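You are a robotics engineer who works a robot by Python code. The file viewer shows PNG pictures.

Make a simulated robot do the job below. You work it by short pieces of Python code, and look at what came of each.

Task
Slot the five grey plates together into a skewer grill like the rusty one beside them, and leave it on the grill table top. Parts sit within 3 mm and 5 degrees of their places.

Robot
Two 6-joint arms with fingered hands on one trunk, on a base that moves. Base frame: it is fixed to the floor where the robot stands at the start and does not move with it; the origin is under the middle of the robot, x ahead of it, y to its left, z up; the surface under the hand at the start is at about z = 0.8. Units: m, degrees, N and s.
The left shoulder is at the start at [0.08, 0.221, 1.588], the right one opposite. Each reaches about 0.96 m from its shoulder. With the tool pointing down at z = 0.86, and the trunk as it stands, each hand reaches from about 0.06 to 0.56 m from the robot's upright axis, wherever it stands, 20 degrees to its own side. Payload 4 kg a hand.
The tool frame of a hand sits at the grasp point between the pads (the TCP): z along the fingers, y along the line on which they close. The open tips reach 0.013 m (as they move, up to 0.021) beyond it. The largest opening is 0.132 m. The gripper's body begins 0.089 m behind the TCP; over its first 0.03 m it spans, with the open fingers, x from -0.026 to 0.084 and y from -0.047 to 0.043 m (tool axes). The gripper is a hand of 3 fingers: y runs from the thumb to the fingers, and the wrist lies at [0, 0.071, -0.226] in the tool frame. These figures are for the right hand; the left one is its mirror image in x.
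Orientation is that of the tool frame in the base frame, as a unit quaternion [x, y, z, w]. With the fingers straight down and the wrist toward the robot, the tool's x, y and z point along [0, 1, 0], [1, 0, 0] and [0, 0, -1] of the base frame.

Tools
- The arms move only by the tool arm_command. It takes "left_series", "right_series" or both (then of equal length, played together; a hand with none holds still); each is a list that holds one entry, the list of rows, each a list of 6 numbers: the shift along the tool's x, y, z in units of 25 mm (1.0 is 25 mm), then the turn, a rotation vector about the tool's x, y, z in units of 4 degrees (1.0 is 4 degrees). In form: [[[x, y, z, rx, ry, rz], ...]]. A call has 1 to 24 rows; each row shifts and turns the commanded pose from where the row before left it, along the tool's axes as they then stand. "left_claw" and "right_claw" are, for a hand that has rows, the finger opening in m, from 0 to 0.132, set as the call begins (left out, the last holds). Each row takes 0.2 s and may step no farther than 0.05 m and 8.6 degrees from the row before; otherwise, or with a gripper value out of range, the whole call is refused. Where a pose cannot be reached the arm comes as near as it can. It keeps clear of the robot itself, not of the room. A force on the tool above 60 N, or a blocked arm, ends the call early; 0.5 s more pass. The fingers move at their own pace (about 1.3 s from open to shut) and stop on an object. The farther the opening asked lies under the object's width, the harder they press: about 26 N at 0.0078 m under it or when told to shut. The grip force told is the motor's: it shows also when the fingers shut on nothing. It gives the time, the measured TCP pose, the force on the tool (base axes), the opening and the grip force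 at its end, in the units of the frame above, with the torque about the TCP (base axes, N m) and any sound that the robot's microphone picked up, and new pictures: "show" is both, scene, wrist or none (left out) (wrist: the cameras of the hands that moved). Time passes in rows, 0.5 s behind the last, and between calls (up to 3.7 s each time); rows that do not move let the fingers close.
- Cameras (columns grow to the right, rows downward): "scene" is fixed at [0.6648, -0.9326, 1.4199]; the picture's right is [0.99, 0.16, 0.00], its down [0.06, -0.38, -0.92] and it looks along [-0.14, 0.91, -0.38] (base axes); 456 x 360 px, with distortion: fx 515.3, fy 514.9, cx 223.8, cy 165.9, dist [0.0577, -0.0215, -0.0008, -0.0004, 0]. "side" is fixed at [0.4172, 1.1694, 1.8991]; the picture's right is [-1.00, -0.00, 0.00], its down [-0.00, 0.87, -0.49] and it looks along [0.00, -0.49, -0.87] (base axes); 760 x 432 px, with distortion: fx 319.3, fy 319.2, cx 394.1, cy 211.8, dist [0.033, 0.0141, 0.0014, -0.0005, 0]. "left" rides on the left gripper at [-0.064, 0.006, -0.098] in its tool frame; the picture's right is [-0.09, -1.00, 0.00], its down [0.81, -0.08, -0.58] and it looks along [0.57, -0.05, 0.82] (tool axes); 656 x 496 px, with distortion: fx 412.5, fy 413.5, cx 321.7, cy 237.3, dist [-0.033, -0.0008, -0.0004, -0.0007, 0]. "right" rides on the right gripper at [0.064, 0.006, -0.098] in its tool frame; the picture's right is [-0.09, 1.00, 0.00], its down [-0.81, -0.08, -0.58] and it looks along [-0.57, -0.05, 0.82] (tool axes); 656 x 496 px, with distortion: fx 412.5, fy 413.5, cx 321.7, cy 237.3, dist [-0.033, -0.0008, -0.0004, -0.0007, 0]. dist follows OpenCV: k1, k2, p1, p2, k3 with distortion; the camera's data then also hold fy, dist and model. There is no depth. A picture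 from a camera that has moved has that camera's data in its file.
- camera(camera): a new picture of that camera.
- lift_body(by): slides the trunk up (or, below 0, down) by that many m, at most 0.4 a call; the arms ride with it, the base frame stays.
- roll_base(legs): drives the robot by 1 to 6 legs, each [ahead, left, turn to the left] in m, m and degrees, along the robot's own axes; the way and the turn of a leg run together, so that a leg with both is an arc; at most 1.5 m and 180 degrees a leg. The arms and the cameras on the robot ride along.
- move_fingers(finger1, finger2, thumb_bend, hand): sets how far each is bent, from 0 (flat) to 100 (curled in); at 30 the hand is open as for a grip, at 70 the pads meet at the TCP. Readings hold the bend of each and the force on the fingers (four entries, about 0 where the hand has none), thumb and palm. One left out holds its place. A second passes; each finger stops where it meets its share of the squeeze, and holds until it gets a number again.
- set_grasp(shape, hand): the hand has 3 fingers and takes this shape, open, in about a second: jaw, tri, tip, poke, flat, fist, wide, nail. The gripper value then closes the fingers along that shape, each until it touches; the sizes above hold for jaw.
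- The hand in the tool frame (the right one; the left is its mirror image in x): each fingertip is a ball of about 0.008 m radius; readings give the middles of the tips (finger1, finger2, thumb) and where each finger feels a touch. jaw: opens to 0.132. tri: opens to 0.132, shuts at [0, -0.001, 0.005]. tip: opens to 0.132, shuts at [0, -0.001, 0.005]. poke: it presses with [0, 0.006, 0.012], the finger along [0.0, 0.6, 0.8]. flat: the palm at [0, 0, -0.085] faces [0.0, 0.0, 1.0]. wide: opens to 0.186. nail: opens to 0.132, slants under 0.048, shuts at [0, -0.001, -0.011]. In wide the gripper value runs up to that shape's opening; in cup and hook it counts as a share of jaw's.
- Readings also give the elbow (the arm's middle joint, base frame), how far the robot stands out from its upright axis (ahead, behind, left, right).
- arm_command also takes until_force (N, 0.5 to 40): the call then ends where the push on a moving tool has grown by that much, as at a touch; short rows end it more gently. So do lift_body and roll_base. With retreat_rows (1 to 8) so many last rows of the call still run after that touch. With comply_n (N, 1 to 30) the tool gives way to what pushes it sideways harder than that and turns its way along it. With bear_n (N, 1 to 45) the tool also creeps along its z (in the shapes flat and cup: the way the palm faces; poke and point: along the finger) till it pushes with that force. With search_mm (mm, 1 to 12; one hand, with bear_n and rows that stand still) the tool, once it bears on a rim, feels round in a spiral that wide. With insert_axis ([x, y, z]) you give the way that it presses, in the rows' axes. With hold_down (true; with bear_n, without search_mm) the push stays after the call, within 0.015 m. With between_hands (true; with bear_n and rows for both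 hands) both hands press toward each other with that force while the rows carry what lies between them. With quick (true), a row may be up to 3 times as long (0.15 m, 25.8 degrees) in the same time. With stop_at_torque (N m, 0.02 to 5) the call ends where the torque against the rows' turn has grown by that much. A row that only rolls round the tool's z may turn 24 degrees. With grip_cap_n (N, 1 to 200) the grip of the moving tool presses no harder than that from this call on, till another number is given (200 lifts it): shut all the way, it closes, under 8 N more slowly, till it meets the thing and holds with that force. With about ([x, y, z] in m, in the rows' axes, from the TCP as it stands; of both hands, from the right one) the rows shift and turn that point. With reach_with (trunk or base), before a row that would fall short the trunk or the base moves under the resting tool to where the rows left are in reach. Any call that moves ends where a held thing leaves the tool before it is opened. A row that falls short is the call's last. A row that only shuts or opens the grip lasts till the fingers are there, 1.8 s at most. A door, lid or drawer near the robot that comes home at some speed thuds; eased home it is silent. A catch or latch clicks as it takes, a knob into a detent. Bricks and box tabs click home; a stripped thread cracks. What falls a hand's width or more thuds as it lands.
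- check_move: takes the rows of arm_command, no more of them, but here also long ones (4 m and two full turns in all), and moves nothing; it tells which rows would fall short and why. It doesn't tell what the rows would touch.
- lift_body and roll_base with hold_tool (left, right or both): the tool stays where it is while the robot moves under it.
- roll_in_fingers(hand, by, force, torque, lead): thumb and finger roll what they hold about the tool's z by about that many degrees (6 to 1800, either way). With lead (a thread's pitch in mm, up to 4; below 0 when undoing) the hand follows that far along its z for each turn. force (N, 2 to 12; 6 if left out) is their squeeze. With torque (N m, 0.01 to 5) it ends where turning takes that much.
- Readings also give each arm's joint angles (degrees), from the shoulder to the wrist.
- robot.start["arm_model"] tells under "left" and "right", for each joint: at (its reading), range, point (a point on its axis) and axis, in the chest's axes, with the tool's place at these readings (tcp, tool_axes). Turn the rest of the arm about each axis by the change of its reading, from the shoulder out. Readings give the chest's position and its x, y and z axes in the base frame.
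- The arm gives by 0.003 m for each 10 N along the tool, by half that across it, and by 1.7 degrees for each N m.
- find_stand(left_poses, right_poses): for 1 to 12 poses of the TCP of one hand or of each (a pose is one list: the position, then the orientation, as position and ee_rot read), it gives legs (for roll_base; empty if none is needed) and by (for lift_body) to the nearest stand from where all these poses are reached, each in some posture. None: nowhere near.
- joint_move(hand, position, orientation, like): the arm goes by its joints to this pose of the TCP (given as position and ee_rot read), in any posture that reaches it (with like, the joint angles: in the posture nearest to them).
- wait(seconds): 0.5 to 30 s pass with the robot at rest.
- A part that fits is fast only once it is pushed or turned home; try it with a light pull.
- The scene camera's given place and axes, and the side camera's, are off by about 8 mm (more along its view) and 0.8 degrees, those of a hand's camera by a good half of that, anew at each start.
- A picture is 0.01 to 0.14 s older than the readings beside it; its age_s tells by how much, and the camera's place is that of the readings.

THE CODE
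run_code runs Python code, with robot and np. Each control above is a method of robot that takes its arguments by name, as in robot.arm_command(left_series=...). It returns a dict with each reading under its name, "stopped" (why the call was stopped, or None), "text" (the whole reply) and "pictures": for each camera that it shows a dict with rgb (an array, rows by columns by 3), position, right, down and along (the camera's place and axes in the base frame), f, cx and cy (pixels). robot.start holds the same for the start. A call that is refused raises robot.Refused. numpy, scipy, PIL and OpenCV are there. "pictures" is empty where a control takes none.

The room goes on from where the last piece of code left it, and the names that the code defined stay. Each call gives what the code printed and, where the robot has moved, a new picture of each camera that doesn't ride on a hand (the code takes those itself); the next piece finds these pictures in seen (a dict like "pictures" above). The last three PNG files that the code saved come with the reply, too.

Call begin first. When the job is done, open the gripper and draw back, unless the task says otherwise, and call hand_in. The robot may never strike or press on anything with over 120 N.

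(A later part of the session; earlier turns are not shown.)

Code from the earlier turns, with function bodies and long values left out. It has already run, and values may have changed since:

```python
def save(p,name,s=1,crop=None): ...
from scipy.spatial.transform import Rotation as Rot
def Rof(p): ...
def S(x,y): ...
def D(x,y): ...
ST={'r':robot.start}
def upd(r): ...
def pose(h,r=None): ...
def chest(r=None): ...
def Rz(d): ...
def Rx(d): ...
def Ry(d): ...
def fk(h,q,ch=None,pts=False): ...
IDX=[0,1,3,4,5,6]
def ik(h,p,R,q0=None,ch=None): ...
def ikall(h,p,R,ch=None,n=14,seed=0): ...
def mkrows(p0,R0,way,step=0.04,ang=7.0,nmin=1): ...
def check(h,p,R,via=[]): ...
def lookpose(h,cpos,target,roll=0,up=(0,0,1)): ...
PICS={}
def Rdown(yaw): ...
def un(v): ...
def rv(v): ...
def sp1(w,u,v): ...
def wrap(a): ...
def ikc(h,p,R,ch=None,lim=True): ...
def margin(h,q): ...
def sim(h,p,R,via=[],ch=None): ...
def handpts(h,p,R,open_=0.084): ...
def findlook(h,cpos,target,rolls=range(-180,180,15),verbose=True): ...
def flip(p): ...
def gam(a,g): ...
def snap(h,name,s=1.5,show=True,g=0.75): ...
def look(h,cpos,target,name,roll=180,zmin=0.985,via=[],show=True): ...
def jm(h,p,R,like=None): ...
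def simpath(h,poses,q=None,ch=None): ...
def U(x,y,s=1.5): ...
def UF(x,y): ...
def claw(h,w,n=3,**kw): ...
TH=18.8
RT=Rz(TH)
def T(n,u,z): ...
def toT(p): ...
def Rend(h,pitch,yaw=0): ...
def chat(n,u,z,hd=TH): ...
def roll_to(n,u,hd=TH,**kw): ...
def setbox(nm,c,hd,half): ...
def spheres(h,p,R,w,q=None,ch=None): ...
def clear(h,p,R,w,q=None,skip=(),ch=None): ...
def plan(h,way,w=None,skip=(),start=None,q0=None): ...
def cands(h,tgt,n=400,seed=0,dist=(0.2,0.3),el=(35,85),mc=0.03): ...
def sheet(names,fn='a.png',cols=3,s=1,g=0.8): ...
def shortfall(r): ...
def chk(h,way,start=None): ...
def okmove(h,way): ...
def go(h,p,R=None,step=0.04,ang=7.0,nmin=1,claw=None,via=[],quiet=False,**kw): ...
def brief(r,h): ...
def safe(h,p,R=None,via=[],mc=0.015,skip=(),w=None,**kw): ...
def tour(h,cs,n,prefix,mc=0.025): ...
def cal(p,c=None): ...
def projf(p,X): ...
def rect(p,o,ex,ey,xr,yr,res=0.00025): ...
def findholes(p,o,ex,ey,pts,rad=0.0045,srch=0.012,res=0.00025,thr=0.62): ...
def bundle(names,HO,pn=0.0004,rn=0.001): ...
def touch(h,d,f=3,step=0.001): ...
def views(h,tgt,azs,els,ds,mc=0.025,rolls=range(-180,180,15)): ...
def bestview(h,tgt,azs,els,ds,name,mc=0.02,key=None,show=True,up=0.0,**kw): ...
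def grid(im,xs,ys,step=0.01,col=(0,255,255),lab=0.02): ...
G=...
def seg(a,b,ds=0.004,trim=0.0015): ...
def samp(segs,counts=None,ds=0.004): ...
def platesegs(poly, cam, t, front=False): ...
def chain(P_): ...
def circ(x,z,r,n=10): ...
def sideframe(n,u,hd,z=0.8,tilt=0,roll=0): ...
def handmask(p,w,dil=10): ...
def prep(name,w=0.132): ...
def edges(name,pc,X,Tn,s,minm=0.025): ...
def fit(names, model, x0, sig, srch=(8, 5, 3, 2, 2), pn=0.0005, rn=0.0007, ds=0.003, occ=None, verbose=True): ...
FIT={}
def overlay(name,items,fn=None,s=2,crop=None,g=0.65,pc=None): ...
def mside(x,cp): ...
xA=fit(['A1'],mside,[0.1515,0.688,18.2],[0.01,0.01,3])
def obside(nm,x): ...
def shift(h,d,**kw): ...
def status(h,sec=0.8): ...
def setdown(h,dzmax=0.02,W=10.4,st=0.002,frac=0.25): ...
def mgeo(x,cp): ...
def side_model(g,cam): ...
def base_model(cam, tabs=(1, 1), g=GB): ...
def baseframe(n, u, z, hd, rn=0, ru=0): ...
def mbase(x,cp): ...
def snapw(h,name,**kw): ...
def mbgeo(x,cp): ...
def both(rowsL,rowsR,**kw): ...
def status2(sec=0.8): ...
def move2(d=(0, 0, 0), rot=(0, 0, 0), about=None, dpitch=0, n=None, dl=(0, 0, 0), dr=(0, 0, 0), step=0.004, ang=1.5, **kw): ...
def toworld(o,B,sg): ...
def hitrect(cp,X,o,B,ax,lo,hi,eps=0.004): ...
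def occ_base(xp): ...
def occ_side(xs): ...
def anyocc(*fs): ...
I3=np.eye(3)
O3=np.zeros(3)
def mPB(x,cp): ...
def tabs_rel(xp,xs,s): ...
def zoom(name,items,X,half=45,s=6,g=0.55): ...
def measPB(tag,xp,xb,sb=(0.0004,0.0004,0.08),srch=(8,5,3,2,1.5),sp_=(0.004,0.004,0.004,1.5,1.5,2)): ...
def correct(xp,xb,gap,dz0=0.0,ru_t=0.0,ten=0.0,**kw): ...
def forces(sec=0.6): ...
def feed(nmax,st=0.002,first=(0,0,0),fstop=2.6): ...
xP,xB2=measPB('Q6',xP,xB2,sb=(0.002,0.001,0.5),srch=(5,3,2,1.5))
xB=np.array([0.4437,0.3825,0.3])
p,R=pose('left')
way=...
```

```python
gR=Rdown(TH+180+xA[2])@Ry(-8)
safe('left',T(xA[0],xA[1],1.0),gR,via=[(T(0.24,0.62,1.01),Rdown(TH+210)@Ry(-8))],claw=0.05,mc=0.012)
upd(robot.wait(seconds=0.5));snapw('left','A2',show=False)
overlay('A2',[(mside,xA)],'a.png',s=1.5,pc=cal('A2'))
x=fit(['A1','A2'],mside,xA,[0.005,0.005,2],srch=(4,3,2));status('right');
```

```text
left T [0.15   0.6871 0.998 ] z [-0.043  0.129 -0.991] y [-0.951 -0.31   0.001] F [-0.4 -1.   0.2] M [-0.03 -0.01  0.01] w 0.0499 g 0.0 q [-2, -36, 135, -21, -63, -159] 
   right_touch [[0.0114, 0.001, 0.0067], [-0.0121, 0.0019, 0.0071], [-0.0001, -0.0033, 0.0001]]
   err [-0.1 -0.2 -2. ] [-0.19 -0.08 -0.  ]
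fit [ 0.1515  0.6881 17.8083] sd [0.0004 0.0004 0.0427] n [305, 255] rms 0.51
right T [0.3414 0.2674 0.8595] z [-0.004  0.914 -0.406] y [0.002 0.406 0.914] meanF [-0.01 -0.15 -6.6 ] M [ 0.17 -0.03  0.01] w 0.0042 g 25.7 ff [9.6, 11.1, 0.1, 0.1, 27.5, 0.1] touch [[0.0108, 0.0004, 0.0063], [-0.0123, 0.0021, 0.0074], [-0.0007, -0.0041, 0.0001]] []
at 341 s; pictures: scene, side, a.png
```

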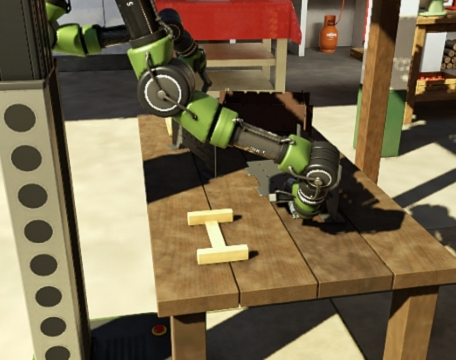

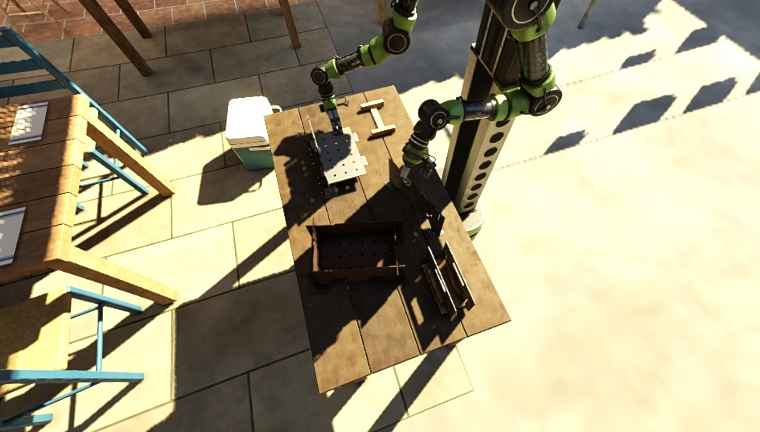

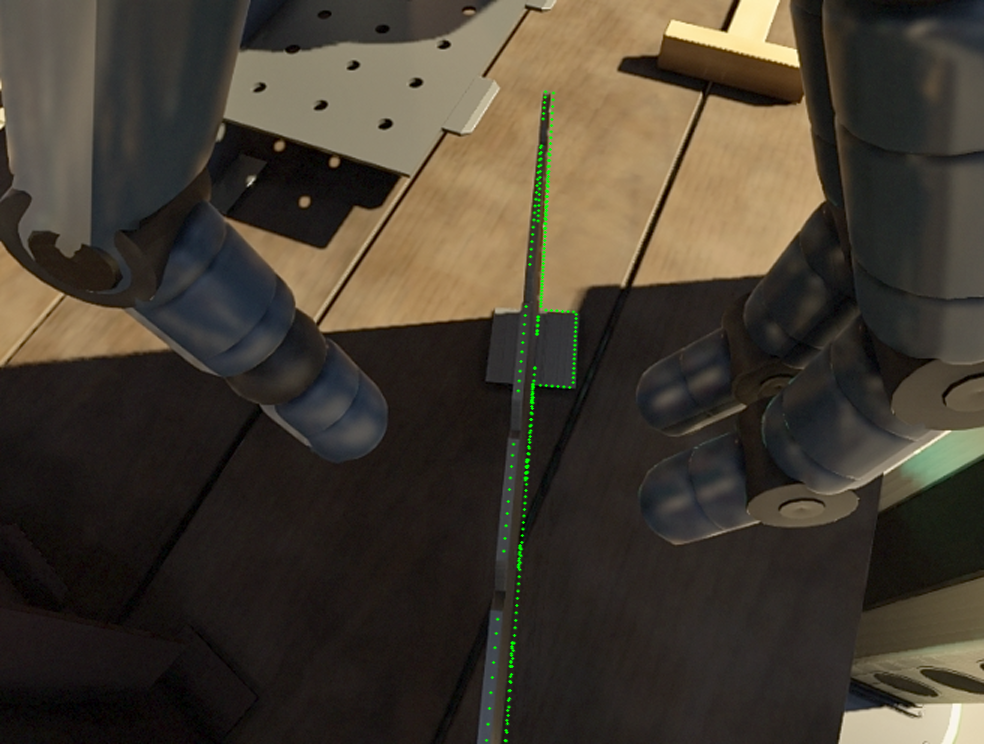

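```python
xA=np.array([0.1516,0.6881,17.9]);obside('A',xA)
gR=Rdown(TH+180+xA[2])@Ry(-8)@Rx(-6)
pg=T(xA[0],xA[1],0.921)-gR@np.array([0,0.0003,0.004])
safe('left',pg+[0,0,0.045],gR,mc=0.003,quiet=True)
safe('left',pg,gR,mc=0.003,step=0.012)
go('left',pg,gR,quiet=True) if np.linalg.norm(pose('left')[0]-pg)>0.002 else None
claw('left',0.012,5)
r=claw('left',0.0,6);status('left')
shift('left',[0,0,0.012],step=0.003);status('left')
snapw('left','A3')
```

```text
left T [0.1518 0.6855 0.9255] z [-0.142  0.098 -0.985] y [-0.943 -0.316  0.104] F [0.2 0.3 0. ] M [ 0.01 -0.03  0.01] w 0.0499 g 0.1 q [0, -32, 122, -19, -60, -159] 
   right_touch [[0.0106, 0.0009, 0.0073], [-0.0122, 0.0026, 0.007], [-0.0001, -0.0046, 0.0001]]
   err [ 0.1 -2.3  0.6] [-0.11 -0.03 -0.19]
left T [0.1527 0.6895 0.9245] z [-0.142  0.097 -0.985] y [-0.939 -0.327  0.103] meanF [-1.01  0.32 -3.2 ] M [ 0.01 -0.    0.  ] w 0.0007 g 25.7 ff [12.1, 11.0, 0.1, 0.0, 22.3, 0.1] touch [[-0.0112, 0.0022, 0.0037], [0.0113, 0.0023, 0.0041], [-0.0006, -0.0015, 0.0025]] []
left T [0.1531 0.6887 0.9377] z [-0.142  0.097 -0.985] y [-0.939 -0.327  0.103] meanF [ -0.04  -0.25 -10.46] M [0.01 0.01 0.03] w 0.0 g 26.1 ff [11.7, 10.5, 0.1, 0.0, 22.0, 0.1] touch [[-0.0115, 0.0024, 0.0049], [0.0116, 0.0022, 0.0038], [0.0, 0.0001, 0.0041]] []
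at 352 s; pictures: scene, side, A3.png
```

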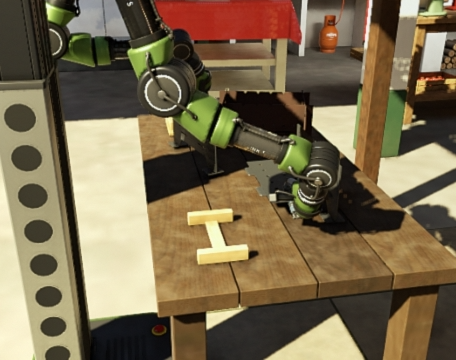

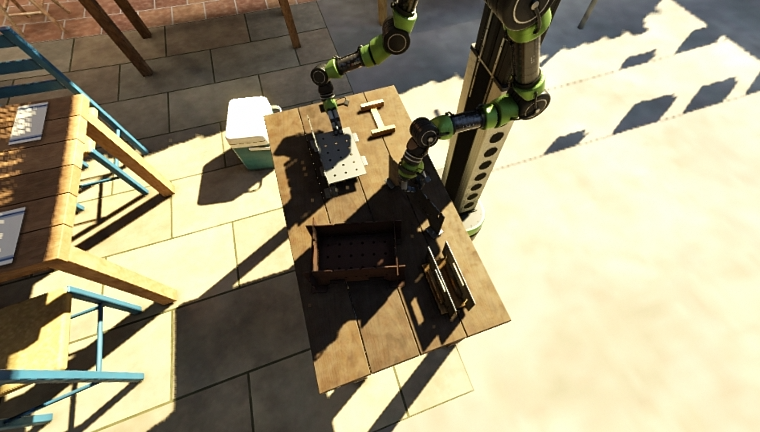

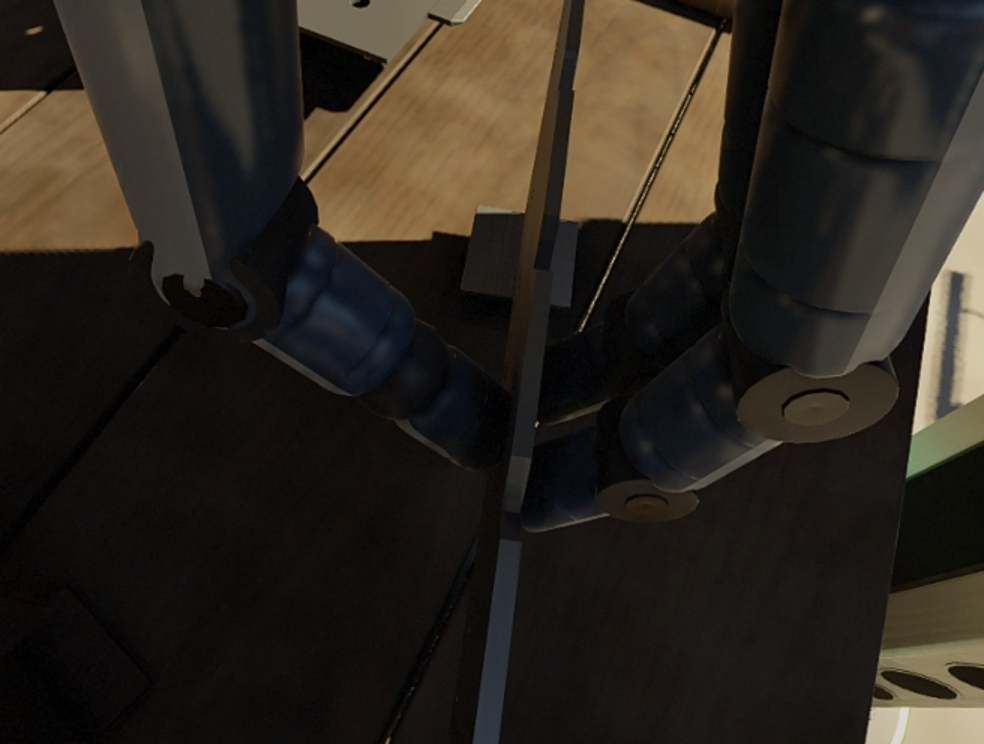

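```python
p0,R0=pose('left');hd0=np.degrees(np.arctan2(*((RT.T@R0[:,0])*[1,-1,0])[:2]));print('heading of pinch line',hd0)
def wA(n,u,hd,z=0.937): return (T(n,u,z),Rz(hd-hd0)@R0)
way=[wA(0.185,0.58,14),wA(0.225,0.50,4),wA(0.245,0.45,0.3),wA(0.249,0.383,0.3)]
print(plan('left',way,skip=('A','Af')))
r=safe('left',*way[-1],via=way[:-1],skip=('A','Af'),step=0.008,ang=1.5,until_force=5)
r=status2()
snapw('left','A4');snapw('right','A5');
```

```text
heading of pinch line 18.374638823971633
(15.703401074245733, np.float64(5.141860684789037), (0.06528604958013998, 'base:8'), array([ -47.4941,    1.4321,    0.    ,   96.2767,  -29.8428,  -79.6443, -133.8914]))
left T [0.248  0.3825 0.9357] z [-0.107  0.141 -0.984] y [-0.994 -0.015  0.106] F [ -0.1  -0.6 -10.2] M [ 0.   -0.02 -0.02] w 0.0 g 26.0 q [-48, 2, 96, -30, -80, -133] 
   left_touch [[-0.0113, 0.0008, 0.0045], [0.0117, 0.0018, 0.0037], [0.0006, -0.0026, 0.0041]]
   right_touch [[0.0111, 0.0009, 0.007], [-0.0121, 0.0024, 0.0077], [-0.0002, -0.004, 0.0002]]
   err [-0.8 -0.8 -1.3] [ 0.19  0.22 -0.31]
left T [0.2477 0.3822 0.9357] z [-0.107  0.141 -0.984] x [-0.001 -0.99  -0.142] meanF [ -0.12  -0.32 -10.43] M [-0.   -0.01  0.02] w 0.0 g 26.1 ff [11.1, 10.7, 0.0, 0.0, 21.8, 0.0] 
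    touch [[-0.011, 0.0012, 0.0052], [0.0112, 0.0018, 0.004], [-0.0002, -0.002, 0.0033]] tips [[-0.013, 0.0058, 0.0055], [0.0114, 0.0072, 0.0042], [0.0, -0.0071, 0.0033]]
right T [0.3415 0.2672 0.8591] z [-0.002  0.914 -0.406] x [-1.    -0.001  0.004] meanF [-0.7   1.19 -6.66] M [ 0.18 -0.08  0.04] w 0.0038 g 25.9 ff [9.7, 11.6, 0.1, 0.1, 28.0, 0.0] 
    touch [[0.0111, 0.0011, 0.0073], [-0.0122, 0.0019, 0.0076], [0.0001, -0.0046, 0.0003]] tips [[0.0126, 0.0055, 0.0036], [-0.0114, 0.0059, 0.0043], [0.0, -0.0087, 0.0032]]
at 367 s; pictures: scene, side, A4.png, A5.png
```

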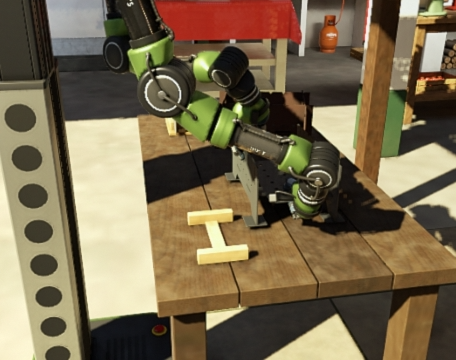

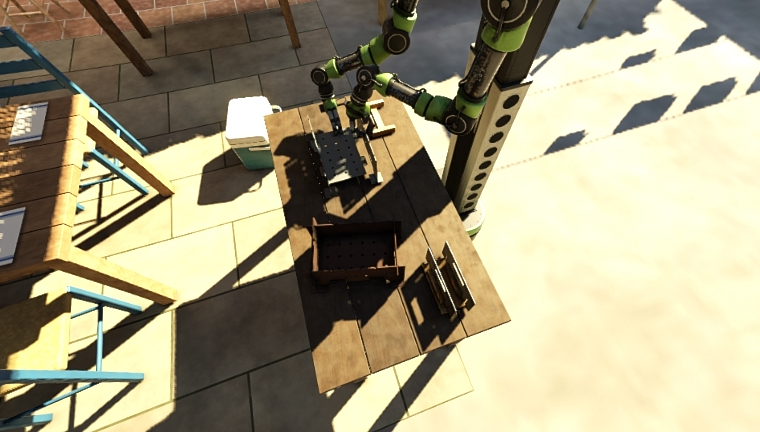

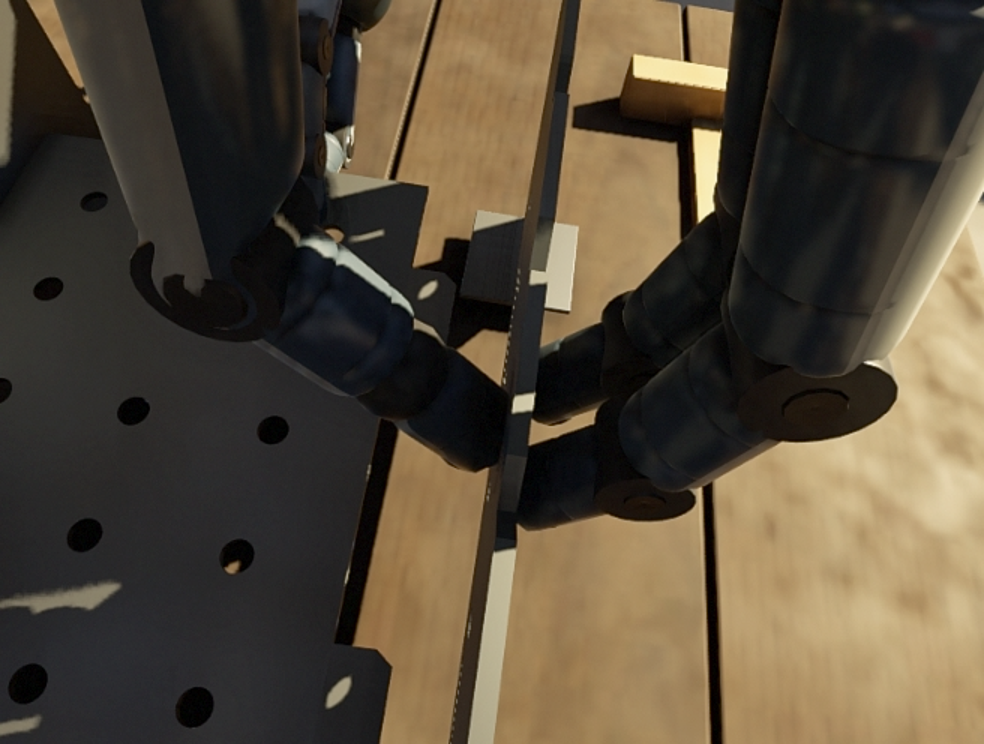

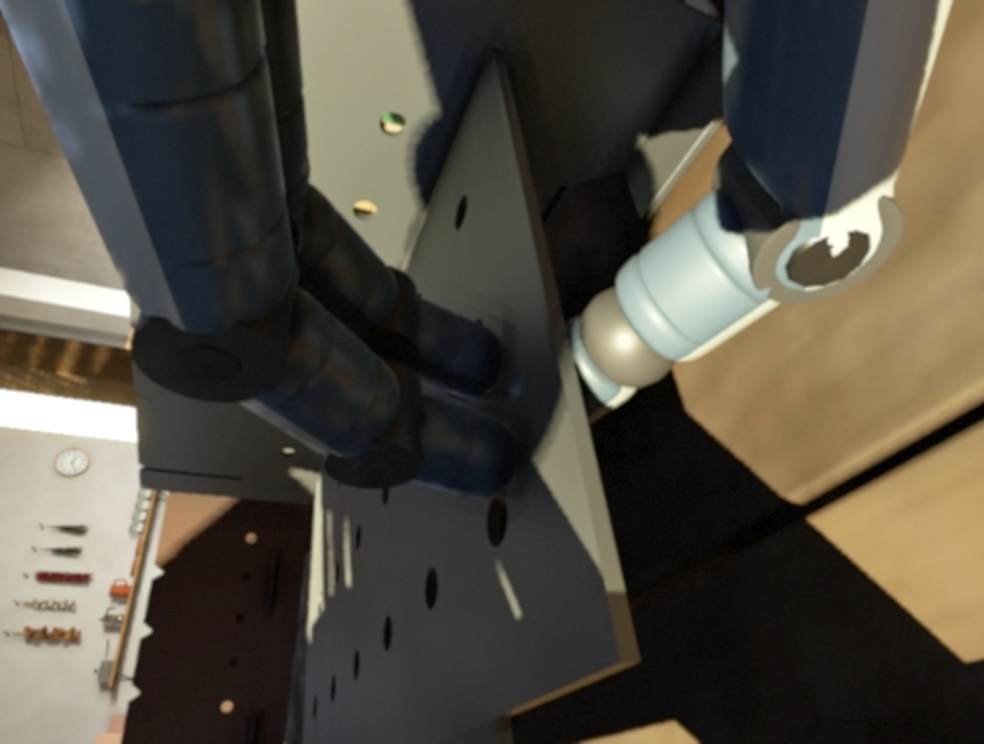

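```python
def side_top(g,cam):
    S_=[];H,L,t=g['H'],g['L'],g['t']/2
    xs=[L,g['vx']+0.006,g['vx']-0.006,0.074,0.061,0.029,0.016,-0.016,-0.029,-0.061,-0.074,-g['vx']+0.006,-g['vx']-0.006,-L]
    for i in range(0,14,2):
        for y in(-t,t): S_.append(((xs[i],y,H),(xs[i+1],y,H)))
    for s in(-1,1):
        a,b=s*g['fx'],s*L;w=g['fw']
        for sy in(-1,1):
            z=0 if sy*cam[1]>w else g['ft'];S_.append(((a,sy*w,z),(b,sy*w,z)))
            z=0 if s*cam[0]<g['fx'] else g['ft'];S_.append(((a,sy*0.010,z),(a,sy*w,z)))
            z=0 if s*cam[0]>L else g['ft'];S_.append(((b,sy*0.010,z),(b,sy*w,z)))
    return S_
def mtop(x,cp):
    o,B=sideframe(*x);return o,B,side_top(G,(cp-o)@B)
def mbn(x,cp):
    o,B=baseframe(*x);return o,B,base_model((cp-o)@B,tabs=(1,0))
xP=fit(['A4','A5'],mbn,[0.365,0.3822,0.8565,0.3,-0.3,0.2],[0.003,0.003,0.001,1,0.5,0.7],srch=(8,5,3,2,1.5))
pcA=FIT['A4'];PICS['A4f']=dict(PICS['A4']);PICS['A4f'].update(pcA);PICS['A4f'].pop('hand')
xh=fit(['A4f'],mtop,[0.247,0.382,0.1,0.811,0,0],[0.005,0.003,2,0.0015,4,0.3],srch=(14,10,6,4,2,1.5),ds=0.002)
overlay('A4',[(mbn,xP),(mtop,xh)],'a.png',pc=pcA,g=0.5)
o,B=sideframe(*xh);ob,Bb=baseframe(*xP)
print('slots',[toT(o+B@[c,0,G['sz']]) for c in(-0.065,0.065)],'top',toT(o+B@[0,0,0.121]),'tips',[toT(ob+Bb@[c,-0.0952,0]) for c in(-0.065,0.065)])
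```

```text
fit [ 0.3648  0.3815  0.856   0.2177 -0.3803  0.9609] sd [0.0004 0.0004 0.0004 0.0449 0.0486 0.0558] n [157, 224] rms 0.52
fit [ 0.2459  0.3805 -1.2205  0.8112 -0.7449  0.0573] sd [0.0002 0.0007 0.0319 0.0009 0.0577 0.2362] n [129] rms 0.3
slots [array([0.248 , 0.4454, 0.8686]), array([0.2452, 0.3154, 0.8684])] top [0.2474 0.3803 0.9322] tips [array([0.2694, 0.4461, 0.8539]), array([0.2699, 0.3161, 0.8548])]
at 367 s; pictures: a.png
```

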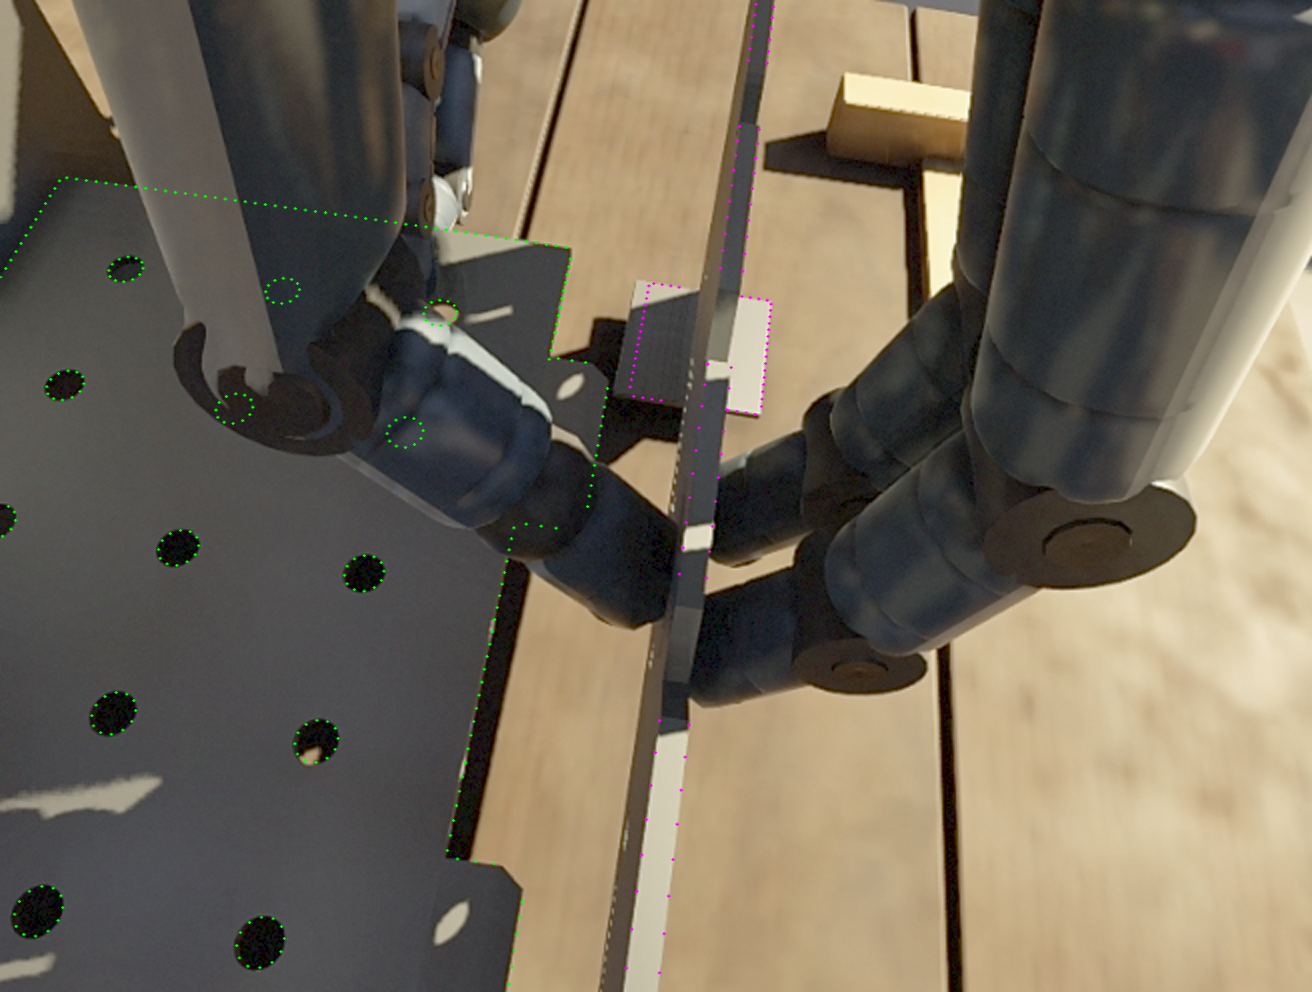

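```python
G['fw']=0.025;G['fx']=0.110
xh=fit(['A4f'],mtop,xh+[0.002,0,0,0,1,0],[0.005,0.003,2,0.0015,4,0.3],srch=(5,4,2,1.5),ds=0.002)
o,B=sideframe(*xh);sl=toT(o+B@[0,0,G['sz']]);print(sl)
p,R=pose('left')
go('left',p+RT@[0.262-sl[0],0.3811-sl[1],-0.006],Rz(xP[3]-xh[2])@R,step=0.003,ang=0.5,until_force=4)
setdown('left',0.016,st=0.0015,frac=0.15)
def fixed(name):
    q=dict(PICS[name]);q.update(FIT[name]);q.pop('hand');PICS[name+'f']=q;return name+'f'
snapw('left','A6',show=False)
xP=fit(['A6'],mbn,xP,[0.001,0.001,0.0005,0.3,0.2,0.3],srch=(5,3,2,1.5));pcA=FIT['A6']
xh=fit([fixed('A6')],mtop,[0.262,0.381,0.2,0.8,0,0],[0.005,0.003,2,0.0005,4,0.1],srch=(10,6,4,2,1.5),ds=0.002)
overlay('A6',[(mbn,xP),(mtop,xh)],'a.png',pc=pcA,g=0.5,s=1.5);
```

```text
fit [ 0.2485  0.3812 -1.2139  0.812   0.2569  0.008 ] sd [0.0001 0.0005 0.0327 0.0007 0.0461 0.2162] n [158] rms 0.31
[0.2483 0.3811 0.8693]
left T [0.2618 0.3823 0.9313] z [-0.107  0.134 -0.985] y [-0.994 -0.037  0.103] F [ -0.3   0.2 -11.6] M [-0.   -0.01  0.02] w 0.0 g 25.4 q [-47, 3, 94, -30, -79, -133] 
   left_touch [[-0.0107, 0.0003, 0.0057], [0.0124, 0.0021, 0.0042], [-0.0001, -0.0026, 0.0035]]
   right_touch [[0.011, 0.0018, 0.0068], [-0.0119, 0.002, 0.0069], [0.0, -0.0037, -0.0008]]
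   err [0.3 0.3 1.6] [-0.19 -0.28 -0.12]
0.0015 [0.2626 0.382  0.93  ] [  0.3  -0.  -10.6]
0.003 [0.2626 0.382  0.93  ] [ -0.1   0.  -10.4]
0.0045 [0.2617 0.3813 0.9293] [  0.4   0.5 -10.2]
0.006 [0.2629 0.3817 0.9278] [ -0.1  -0.3 -10.9]
0.0075 [0.2631 0.3825 0.9261] [-0.1  0.7 -9.2]
0.009 [0.2633 0.3825 0.9258] [ 0.   1.5 -5.4]
0.0105 [0.2633 0.3825 0.9243] [-0.9  2.2 -2. ]
0.012 [0.2633 0.3825 0.9241] [-1.2  2.7  1.7]
fit [ 0.3653  0.3819  0.856   0.3194 -0.5329  0.9056] sd [0.0005 0.0005 0.0004 0.0665 0.1105 0.1105] n [165] rms 0.48
fit [ 0.2616  0.3825  0.1676  0.8001 -0.1257  0.0056] sd [0.0001 0.0005 0.0311 0.0004 0.0516 0.0962] n [128] rms 0.28
at 378 s; pictures: scene, side, a.png
```

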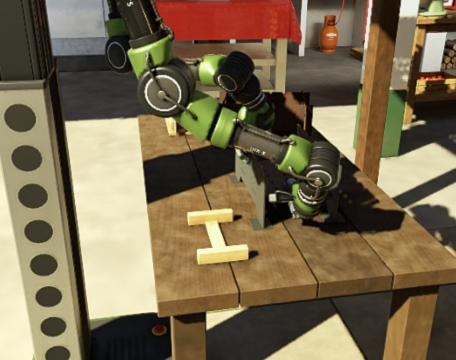

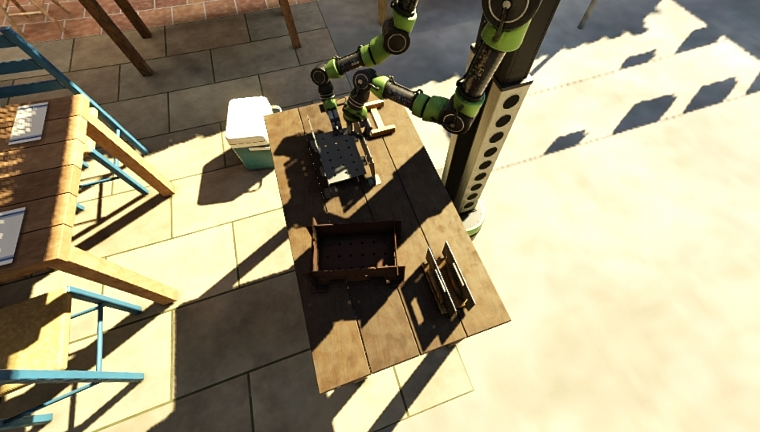

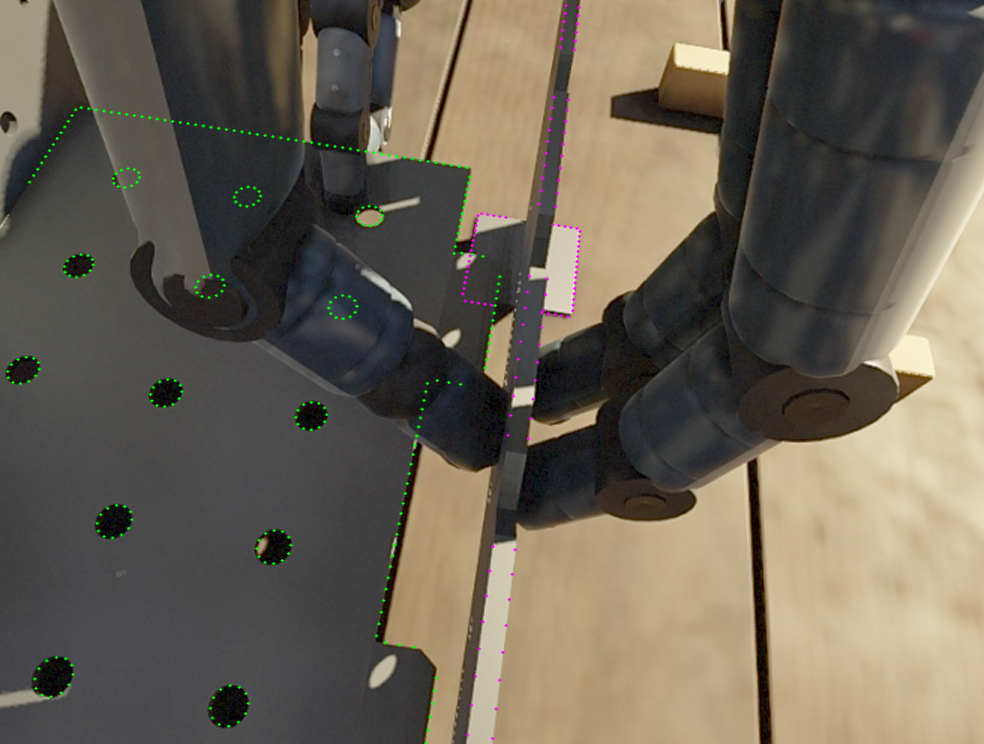

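```python
shift('left',[0,0,0.0005]);claw('left',0.012,4);claw('left',0.04,4)
shift('left',[0,0,0.07],step=0.015)
xA=np.array([0.2616,0.3825,0.17]);obside('A',xA)
safe('left',T(0.2,0.42,1.02),claw=0.132,w=0.04,quiet=True)
bestview('left',T(xA[0],xA[1],0.8573),[TH+180,TH+172,TH+188],[2,5,8,12],[0.17,0.19,0.21],'F1',show=False,mc=0.012,key=lambda v:v[3][1]+0.3*abs(v[3][0]-TH-180)+0.3*min(abs(v[3][2]),180-abs(v[3][2]))+0.02*np.degrees(Rot.from_matrix(v[1]@pose('left')[1].T).magnitude()))
xA=fit(['F1'],mside,xA,[0.002,0.002,0.5],srch=(5,3,2,1.5))
overlay('F1',[(mside,xA)],'a.png',s=1.5)
def front(name,xs,fn=None,zr=(0.045,0.085)):
    o,B=sideframe(*xs);im,xs_,ys=rect(FIT[name],o-B[:,1]*0.0015,B[:,0],B[:,2],(-0.105,0.105),zr,0.00014)
    print('camera',toT(FIT[name]['position']));im=grid(gam(im,0.55),xs_,ys,0.005,lab=0.01)
    if fn: save(im,fn)
    return im
front('F1',xA,'b.png');status('right');
```

```text
F1 (190.8, 2, 165, 0.17)
fit [0.2628 0.3806 0.273 ] sd [0.0005 0.0005 0.0778] n [175] rms 0.4
camera [0.0962 0.4043 0.8666]
right T [0.3414 0.2672 0.8594] z [ 0.003  0.913 -0.407] y [0.005 0.407 0.913] meanF [-0.18  0.3  -7.25] M [ 0.18 -0.02  0.04] w 0.0039 g 25.9 ff [10.4, 11.1, 0.1, 0.0, 28.6, 0.0] touch [[0.0106, 0.0021, 0.0069], [-0.0121, 0.0028, 0.0078], [-0.0003, -0.0045, 0.0002]] []
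at 392 s; pictures: scene, side, a.png, b.png
```

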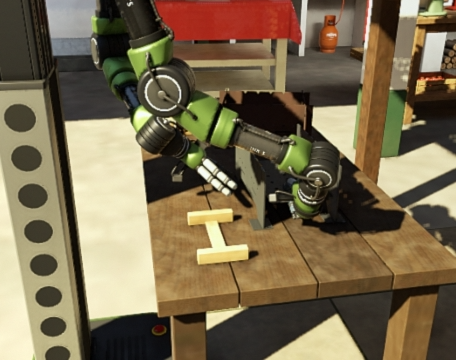

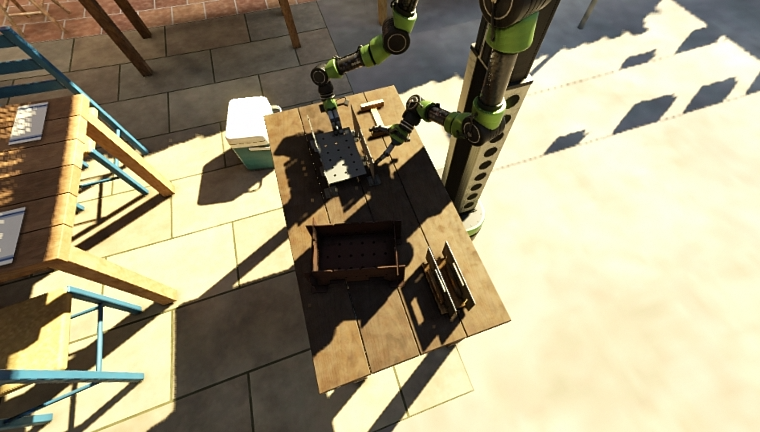

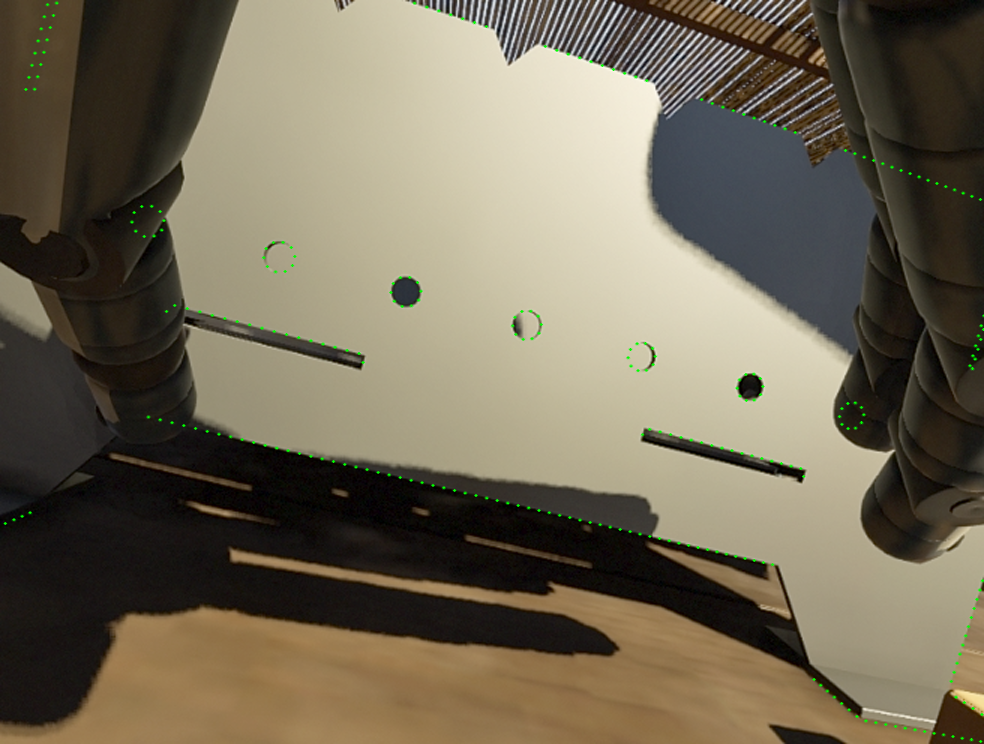

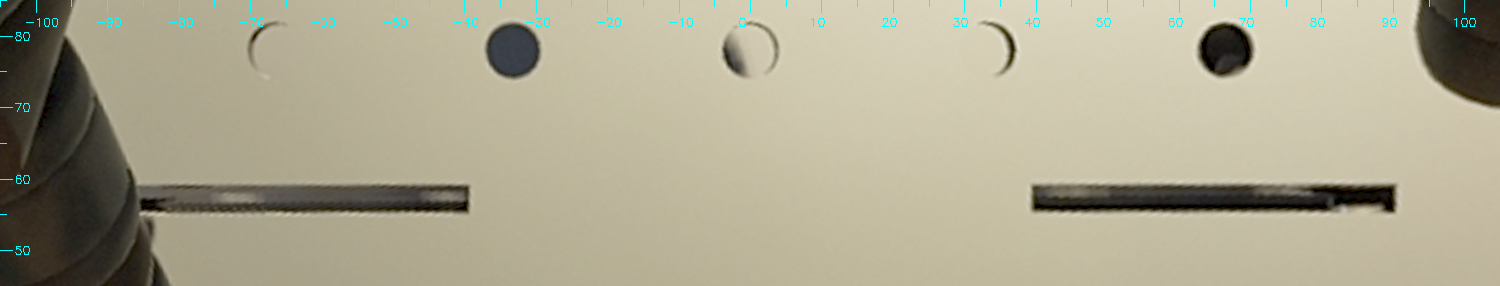

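```python
obside('A',xA)
p,R=pose('right');go('right',p+[0,0,0.0016],rv(RT@[0,np.radians(0.7),0])@R,step=0.0006,quiet=True);status('right')
def frontshot(name):
    snapw('left',name,show=False);x=fit([name],mside,xA,[0.001,0.001,0.3],srch=(3,2,1.5));o,B=sideframe(*x);ims=[]
    for c in(-0.065,0.065):
        im,xs_,ys=rect(FIT[name],o-B[:,1]*0.0015,B[:,0],B[:,2],(c-0.03,c+0.03),(0.051,0.064),0.00005);ims.append(grid(gam(np.clip(im*1.5,0,255),0.55),xs_,ys,0.001,lab=0.005)[:260,:1200])
    print(toT(FIT[name]['position']));return x,np.vstack(ims)
x,im=frontshot('F2');save(im,'a.png')
snapw('right','F2r',show=False)
def mPB0(x,cp): return O3,I3,toworld(*mbn(x[:6],cp))+toworld(*mside(x[6:9],cp))
x=fit(['F2r'],mPB0,np.r_[0.365,0.3817,0.857,0.3,-0.3,0,xB],[0.001,0.001,0.001,0.3,0.3,0.8,0.0005,0.0005,0.2],srch=(5,3,2,1.5),occ=anyocc(occ_base(xP),occ_side(xB)));print(tabs_rel(x[:6],xA,-1),tabs_rel(x[:6],x[6:],1))
overlay('F2r',[(mPB0,x)],'b.png',s=1.5);
```

```text
right T [0.3416 0.2674 0.8617] z [-0.005  0.912 -0.409] y [0.016 0.409 0.912] meanF [-0.03  0.2  -7.96] M [0.21 0.05 0.  ] w 0.0037 g 26.3 ff [11.6, 9.4, 0.1, 0.1, 29.0, 0.1] touch [[0.0109, 0.0023, 0.0068], [-0.0117, 0.0016, 0.0078], [-0.0003, -0.0039, 0.0007]] []
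fit [0.2629 0.3806 0.2639] sd [0.0005 0.0005 0.0763] n [175] rms 0.4
[0.0963 0.4042 0.8667]
fit [ 0.3644  0.3824  0.8584  0.3145 -0.1101 -0.2461  0.4438  0.3831  0.52  ] sd [0.0004 0.0004 0.0002 0.0695 0.0485 0.0736 0.0004 0.0004 0.0817] n [279] rms 0.52
{'L': {'du': np.float64(1.22), 'dz': np.float64(1.38), 'gap': np.float64(4.84)}, 'R': {'du': np.float64(1.22), 'dz': np.float64(1.63), 'gap': np.float64(4.93)}} {'L': {'du': np.float64(-0.37), 'dz': np.float64(0.56), 'gap': np.float64(-17.49)}, 'R': {'du': np.float64(-0.37), 'dz': np.float64(0.81), 'gap': np.float64(-17.02)}}
at 394 s; pictures: scene, side, a.png, b.png
```

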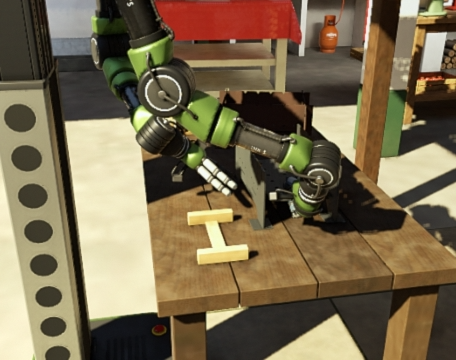

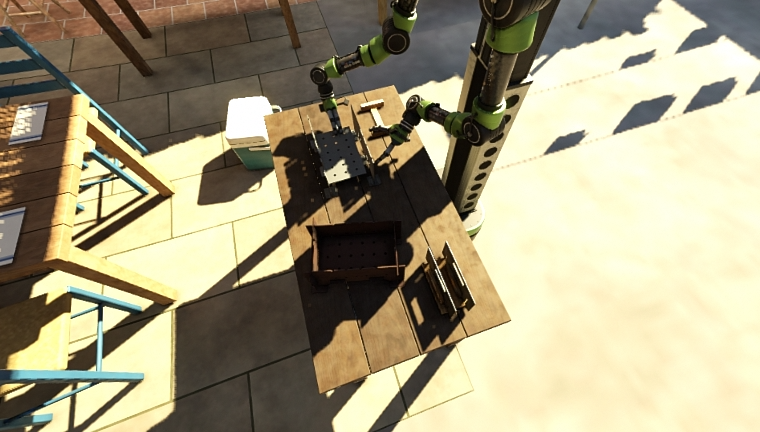

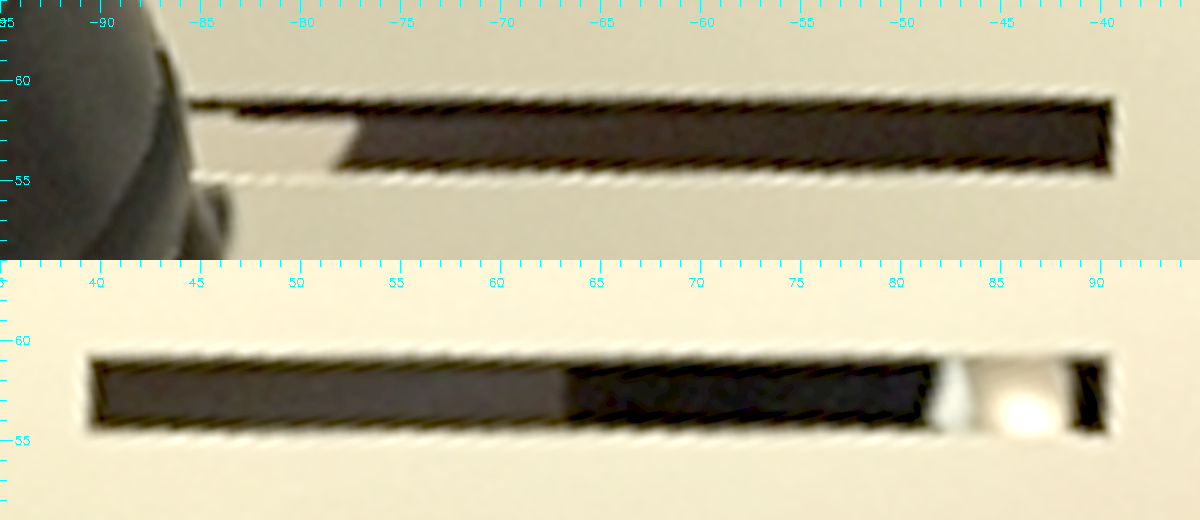

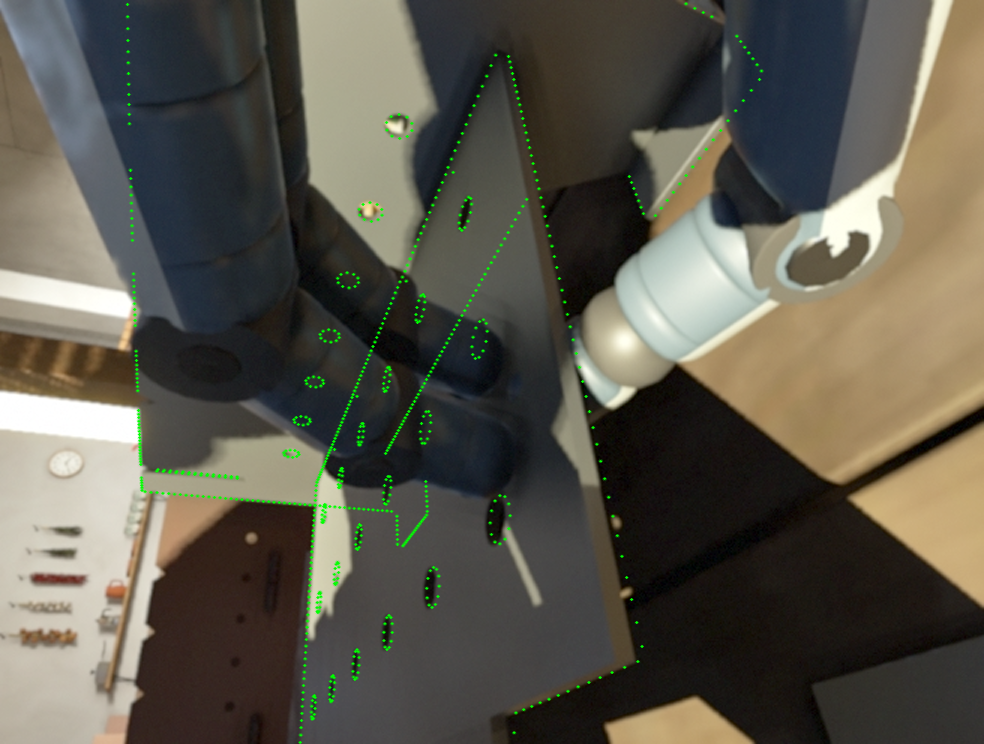

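```python
shift('right',[0,0,-0.0009],step=0.0005);status('right')
x,im=frontshot('F3');x,im1=None,None
def slotsheet(name):
    o,B=sideframe(*xA);pc=FIT.get(name)
save(im,'a.png')
```

```text
right T [0.3409 0.2672 0.862 ] z [-0.005  0.913 -0.408] y [0.015 0.408 0.913] meanF [ 0.26 -0.29 -7.25] M [ 0.18 -0.04 -0.03] w 0.0042 g 26.0 ff [10.7, 10.7, 0.0, 0.1, 28.8, 0.0] touch [[0.0109, 0.0014, 0.0069], [-0.0122, 0.0015, 0.0077], [-0.0004, -0.0049, 0.0002]] []
fit [0.2628 0.3805 0.2772] sd [0.0005 0.0005 0.0773] n [174] rms 0.41
[0.0961 0.4042 0.8667]
at 395 s; pictures: scene, side, a.png
```

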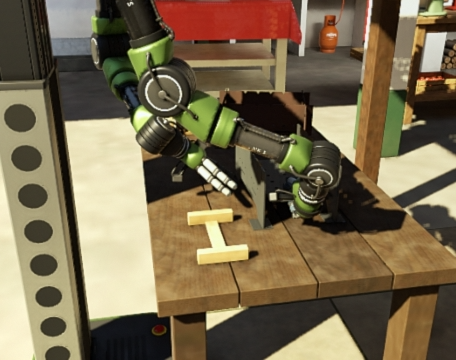

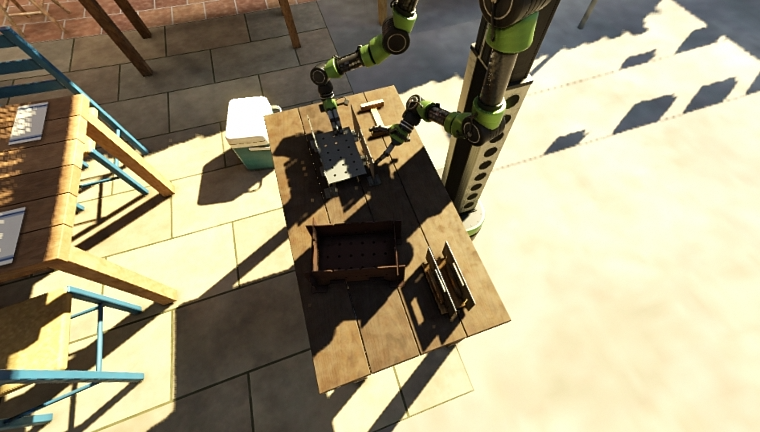

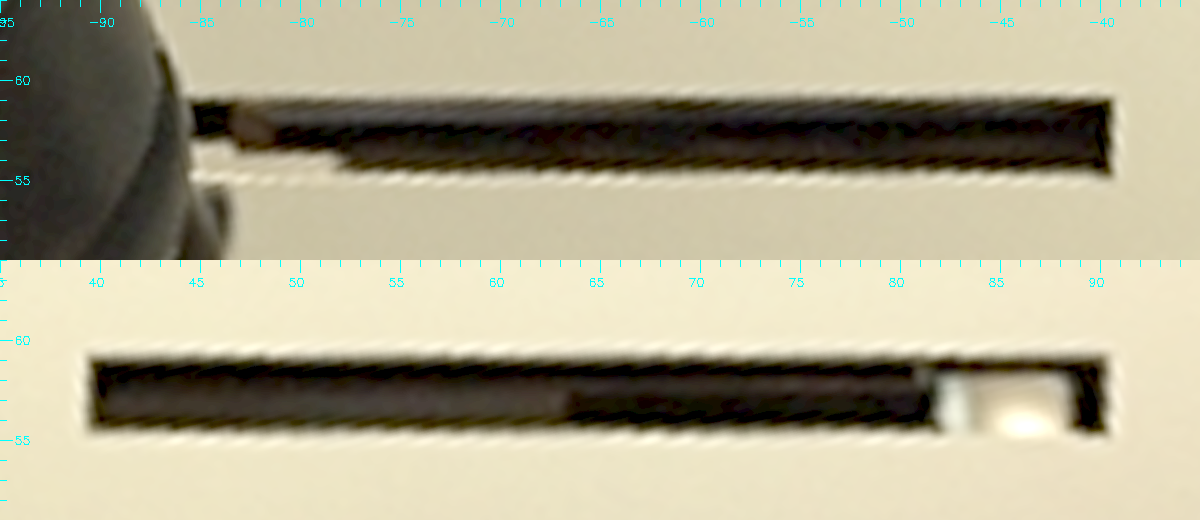

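```python
shift('right',[0,0,-0.0003]);status('right')
x,im=frontshot('F4');save(im,'a.png')
for pit in(25,30):
  for yw in(0,):
    pR=Rend('right',pit,-90+0.27+yw)
    for n_ in(0.23,0.28): print(pit,[q.round() for q in ikc('left',T(n_,0.381,0.839),pR)])
pR=Rend('right',27,-89.73);p,R=pose('left')
print(toT(p),plan('left',[(p+RT@[-0.01,0,0.05],R),(T(0.2,0.385,0.90),pR),(T(0.225,0.381,0.839),pR)],w=0.004))
```

```text
right T [0.3415 0.2676 0.8596] z [-0.003  0.913 -0.408] y [0.011 0.408 0.913] meanF [ 0.12 -0.26 -6.84] M [ 0.21 -0.05  0.  ] w 0.0042 g 26.3 ff [9.8, 12.2, 0.0, 0.0, 28.8, 0.1] touch [[0.0112, 0.0017, 0.007], [-0.0132, 0.002, 0.0073], [-0.0003, -0.004, -0.0002]] []
fit [0.2628 0.3805 0.2903] sd [0.0005 0.0005 0.0759] n [172] rms 0.37
[0.0962 0.4043 0.8667]
25 [array([-66.,  -9.,   0.,  78., -26., -61.,  77.]), array([ -66.,   -9.,    0.,   78.,  154.,   61., -103.])]
25 [array([-57.,  -5.,   0.,  75., -25., -57.,  69.]), array([ -57.,   -5.,    0.,   75.,  155.,   57., -111.])]
30 [array([-63.,  -9.,   0.,  81., -20., -64.,  71.]), array([ -63.,   -9.,    0.,   81.,  160.,   64., -109.])]
30 [array([-55.,  -5.,   0.,  77., -19., -61.,  63.]), array([ -55.,   -5.,    0.,   77.,  161.,   61., -117.])]
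[0.2117 0.3868 0.8564] (20.294418320287022, np.float64(4.31959457001139), (0.005439394796457414, 'table:10'), array([-65.4957,  -9.4465,   0.    ,  79.5382, -23.6381, -62.1759,  75.49  ]))
at 396 s; pictures: scene, side, a.png
```

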